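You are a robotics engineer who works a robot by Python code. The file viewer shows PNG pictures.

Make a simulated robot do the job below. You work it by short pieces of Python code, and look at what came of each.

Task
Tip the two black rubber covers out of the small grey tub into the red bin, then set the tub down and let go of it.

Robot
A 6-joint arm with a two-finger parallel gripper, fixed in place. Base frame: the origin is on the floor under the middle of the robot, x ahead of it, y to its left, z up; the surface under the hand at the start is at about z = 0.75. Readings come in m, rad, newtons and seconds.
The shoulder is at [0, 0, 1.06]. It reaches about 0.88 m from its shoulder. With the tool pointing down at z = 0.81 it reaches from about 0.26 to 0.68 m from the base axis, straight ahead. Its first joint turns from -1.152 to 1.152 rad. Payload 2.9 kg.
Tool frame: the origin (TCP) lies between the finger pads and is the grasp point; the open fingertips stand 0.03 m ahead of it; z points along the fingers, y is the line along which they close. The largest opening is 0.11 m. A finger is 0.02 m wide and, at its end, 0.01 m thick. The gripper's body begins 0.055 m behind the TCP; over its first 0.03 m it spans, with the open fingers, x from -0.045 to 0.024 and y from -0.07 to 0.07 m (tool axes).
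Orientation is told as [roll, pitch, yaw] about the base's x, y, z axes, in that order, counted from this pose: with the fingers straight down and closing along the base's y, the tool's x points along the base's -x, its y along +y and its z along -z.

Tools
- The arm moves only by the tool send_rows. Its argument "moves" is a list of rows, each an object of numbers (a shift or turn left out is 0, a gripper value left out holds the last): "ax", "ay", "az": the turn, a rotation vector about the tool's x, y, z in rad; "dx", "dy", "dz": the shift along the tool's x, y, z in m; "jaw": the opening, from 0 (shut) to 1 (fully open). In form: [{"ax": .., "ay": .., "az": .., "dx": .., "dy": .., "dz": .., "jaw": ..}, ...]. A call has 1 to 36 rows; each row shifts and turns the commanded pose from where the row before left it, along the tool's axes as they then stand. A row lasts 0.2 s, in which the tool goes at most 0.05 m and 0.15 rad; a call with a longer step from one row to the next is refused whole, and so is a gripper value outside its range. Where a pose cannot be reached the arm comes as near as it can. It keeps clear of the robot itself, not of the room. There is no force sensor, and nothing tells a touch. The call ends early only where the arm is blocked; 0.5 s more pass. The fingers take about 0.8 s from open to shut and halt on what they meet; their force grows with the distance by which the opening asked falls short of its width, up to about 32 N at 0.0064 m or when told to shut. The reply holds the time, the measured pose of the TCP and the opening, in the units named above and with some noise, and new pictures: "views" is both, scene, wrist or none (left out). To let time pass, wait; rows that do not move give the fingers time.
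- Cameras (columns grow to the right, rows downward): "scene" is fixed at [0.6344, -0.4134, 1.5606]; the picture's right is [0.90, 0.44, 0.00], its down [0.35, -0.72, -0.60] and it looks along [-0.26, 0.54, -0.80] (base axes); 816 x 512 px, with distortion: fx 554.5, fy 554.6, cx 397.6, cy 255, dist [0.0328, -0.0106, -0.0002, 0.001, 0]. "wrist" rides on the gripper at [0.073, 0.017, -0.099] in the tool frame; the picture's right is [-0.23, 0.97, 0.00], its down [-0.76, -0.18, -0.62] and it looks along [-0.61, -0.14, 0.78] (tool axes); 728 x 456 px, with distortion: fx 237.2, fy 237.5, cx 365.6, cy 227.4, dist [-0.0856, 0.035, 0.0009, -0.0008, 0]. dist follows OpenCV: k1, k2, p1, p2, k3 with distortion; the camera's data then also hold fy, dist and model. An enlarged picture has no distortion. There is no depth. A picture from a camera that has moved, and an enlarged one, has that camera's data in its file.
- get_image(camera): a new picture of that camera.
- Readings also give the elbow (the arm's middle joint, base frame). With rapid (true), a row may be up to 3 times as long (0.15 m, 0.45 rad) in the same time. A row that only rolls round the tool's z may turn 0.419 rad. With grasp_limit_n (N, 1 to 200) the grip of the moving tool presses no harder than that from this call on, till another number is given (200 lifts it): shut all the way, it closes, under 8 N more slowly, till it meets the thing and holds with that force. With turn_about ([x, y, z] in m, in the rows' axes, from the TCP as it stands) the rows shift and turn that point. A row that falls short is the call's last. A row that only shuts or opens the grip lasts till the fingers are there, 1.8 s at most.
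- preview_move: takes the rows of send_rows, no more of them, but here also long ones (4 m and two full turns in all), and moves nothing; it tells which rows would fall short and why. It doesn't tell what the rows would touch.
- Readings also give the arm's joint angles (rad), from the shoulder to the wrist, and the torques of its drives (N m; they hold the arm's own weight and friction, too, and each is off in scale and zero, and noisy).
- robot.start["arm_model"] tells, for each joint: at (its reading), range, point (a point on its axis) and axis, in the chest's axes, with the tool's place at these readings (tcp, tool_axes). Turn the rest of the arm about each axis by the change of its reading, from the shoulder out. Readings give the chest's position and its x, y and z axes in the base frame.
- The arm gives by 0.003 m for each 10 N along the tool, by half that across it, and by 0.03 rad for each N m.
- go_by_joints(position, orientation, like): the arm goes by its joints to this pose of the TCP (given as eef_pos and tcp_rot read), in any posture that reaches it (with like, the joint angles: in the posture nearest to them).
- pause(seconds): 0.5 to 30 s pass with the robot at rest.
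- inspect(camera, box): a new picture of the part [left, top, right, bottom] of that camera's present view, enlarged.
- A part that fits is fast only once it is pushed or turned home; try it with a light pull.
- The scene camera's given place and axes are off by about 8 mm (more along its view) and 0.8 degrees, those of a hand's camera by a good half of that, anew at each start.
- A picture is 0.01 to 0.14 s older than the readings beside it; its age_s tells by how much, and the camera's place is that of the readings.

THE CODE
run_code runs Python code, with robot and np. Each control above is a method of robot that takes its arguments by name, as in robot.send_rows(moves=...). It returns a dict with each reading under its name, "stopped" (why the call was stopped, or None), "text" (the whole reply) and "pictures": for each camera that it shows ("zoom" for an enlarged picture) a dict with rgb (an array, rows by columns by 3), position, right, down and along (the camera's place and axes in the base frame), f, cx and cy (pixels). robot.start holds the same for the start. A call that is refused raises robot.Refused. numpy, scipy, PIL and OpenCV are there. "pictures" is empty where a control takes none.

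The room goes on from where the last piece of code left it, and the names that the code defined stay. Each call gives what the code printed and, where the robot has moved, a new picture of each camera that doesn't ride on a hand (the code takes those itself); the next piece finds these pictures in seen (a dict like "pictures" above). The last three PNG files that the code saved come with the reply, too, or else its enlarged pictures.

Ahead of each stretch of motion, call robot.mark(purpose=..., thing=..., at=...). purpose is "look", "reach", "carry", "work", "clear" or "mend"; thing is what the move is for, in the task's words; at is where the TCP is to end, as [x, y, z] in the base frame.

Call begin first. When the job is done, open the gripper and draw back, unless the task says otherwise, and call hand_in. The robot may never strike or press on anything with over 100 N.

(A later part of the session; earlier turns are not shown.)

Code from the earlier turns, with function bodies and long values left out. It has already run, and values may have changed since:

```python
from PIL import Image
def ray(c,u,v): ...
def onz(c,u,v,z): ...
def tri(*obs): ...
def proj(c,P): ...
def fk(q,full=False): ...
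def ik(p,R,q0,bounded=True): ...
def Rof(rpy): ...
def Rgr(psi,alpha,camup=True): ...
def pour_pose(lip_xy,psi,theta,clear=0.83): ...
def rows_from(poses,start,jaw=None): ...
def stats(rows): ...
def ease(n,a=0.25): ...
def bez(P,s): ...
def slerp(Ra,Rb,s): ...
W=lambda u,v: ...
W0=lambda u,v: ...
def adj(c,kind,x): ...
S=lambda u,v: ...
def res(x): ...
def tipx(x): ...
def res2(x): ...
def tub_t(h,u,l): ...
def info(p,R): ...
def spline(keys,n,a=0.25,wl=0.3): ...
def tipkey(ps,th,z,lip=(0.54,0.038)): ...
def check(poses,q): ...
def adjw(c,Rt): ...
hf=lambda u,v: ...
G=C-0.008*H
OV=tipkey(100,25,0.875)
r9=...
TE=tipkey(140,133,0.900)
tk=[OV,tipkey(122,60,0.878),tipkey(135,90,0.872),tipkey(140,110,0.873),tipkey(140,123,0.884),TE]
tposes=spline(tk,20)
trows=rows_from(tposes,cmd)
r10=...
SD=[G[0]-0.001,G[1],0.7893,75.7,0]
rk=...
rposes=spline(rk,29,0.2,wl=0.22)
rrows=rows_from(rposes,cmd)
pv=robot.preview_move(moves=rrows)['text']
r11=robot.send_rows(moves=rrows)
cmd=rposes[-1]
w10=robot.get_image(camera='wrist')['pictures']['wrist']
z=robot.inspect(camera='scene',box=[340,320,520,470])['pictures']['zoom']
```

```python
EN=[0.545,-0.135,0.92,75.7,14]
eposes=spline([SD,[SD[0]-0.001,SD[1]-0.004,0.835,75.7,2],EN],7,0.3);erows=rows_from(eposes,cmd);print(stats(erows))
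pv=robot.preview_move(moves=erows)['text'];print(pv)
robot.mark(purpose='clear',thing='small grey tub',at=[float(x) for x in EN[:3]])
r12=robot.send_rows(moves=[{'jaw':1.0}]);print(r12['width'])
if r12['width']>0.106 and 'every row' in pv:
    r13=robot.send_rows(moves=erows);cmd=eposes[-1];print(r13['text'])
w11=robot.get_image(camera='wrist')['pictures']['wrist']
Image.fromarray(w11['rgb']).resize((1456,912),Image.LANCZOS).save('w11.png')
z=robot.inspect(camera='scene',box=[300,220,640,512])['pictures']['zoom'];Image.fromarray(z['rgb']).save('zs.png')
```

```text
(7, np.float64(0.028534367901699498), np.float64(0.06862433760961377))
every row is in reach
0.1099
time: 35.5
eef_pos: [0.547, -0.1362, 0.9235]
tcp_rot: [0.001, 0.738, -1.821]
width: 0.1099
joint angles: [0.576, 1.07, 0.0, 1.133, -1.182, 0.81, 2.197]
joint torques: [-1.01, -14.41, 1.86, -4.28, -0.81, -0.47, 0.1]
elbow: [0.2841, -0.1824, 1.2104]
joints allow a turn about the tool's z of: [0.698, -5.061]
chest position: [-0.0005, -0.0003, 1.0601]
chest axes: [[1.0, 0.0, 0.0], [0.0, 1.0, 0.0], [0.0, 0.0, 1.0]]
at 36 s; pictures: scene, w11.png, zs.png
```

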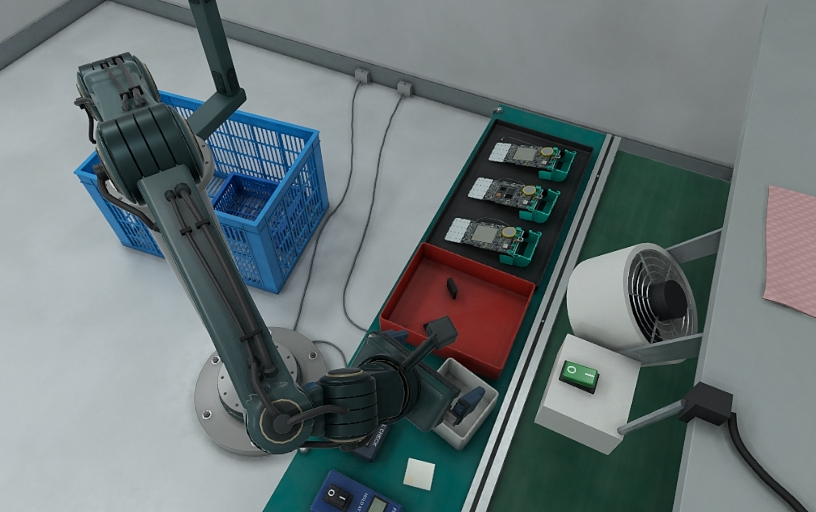

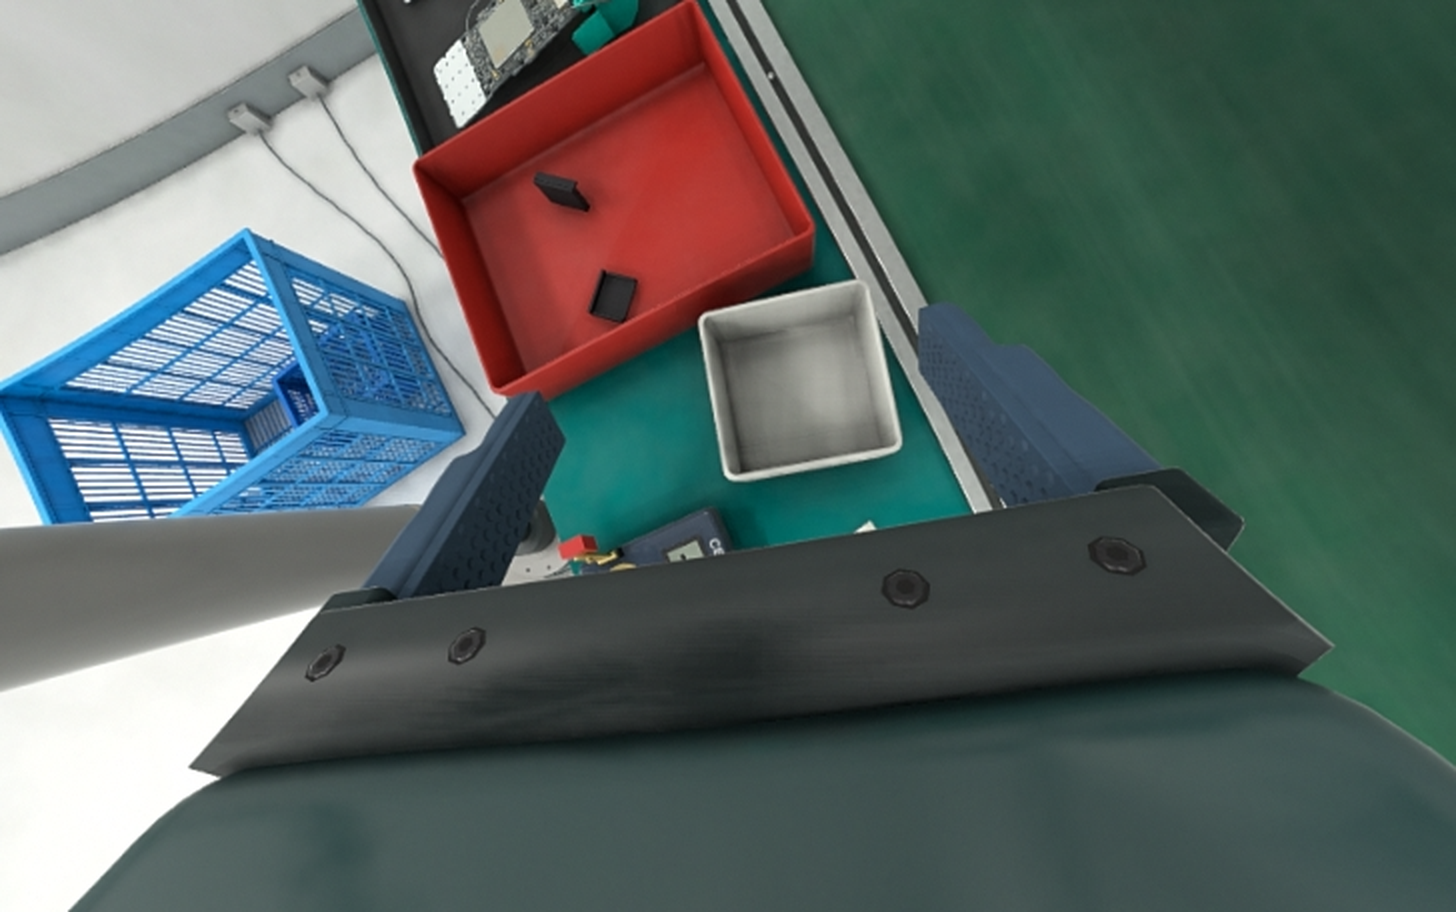

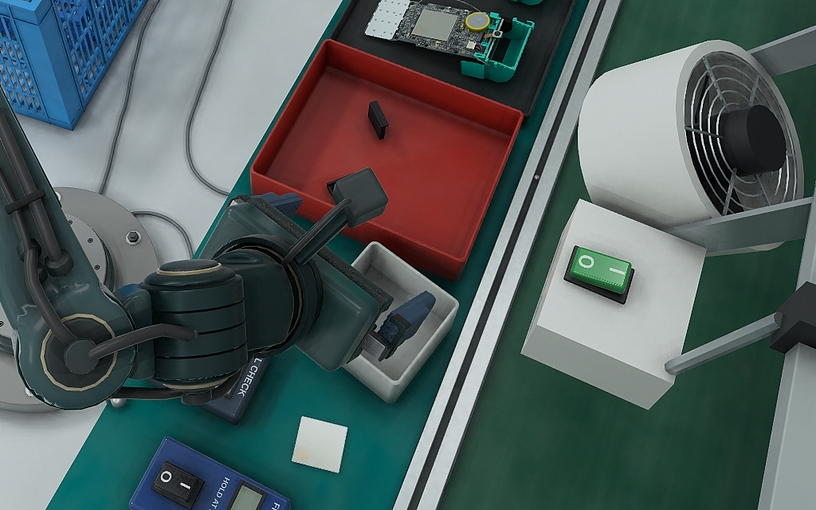

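Request:
hand_in()

```text
Handed in.
```

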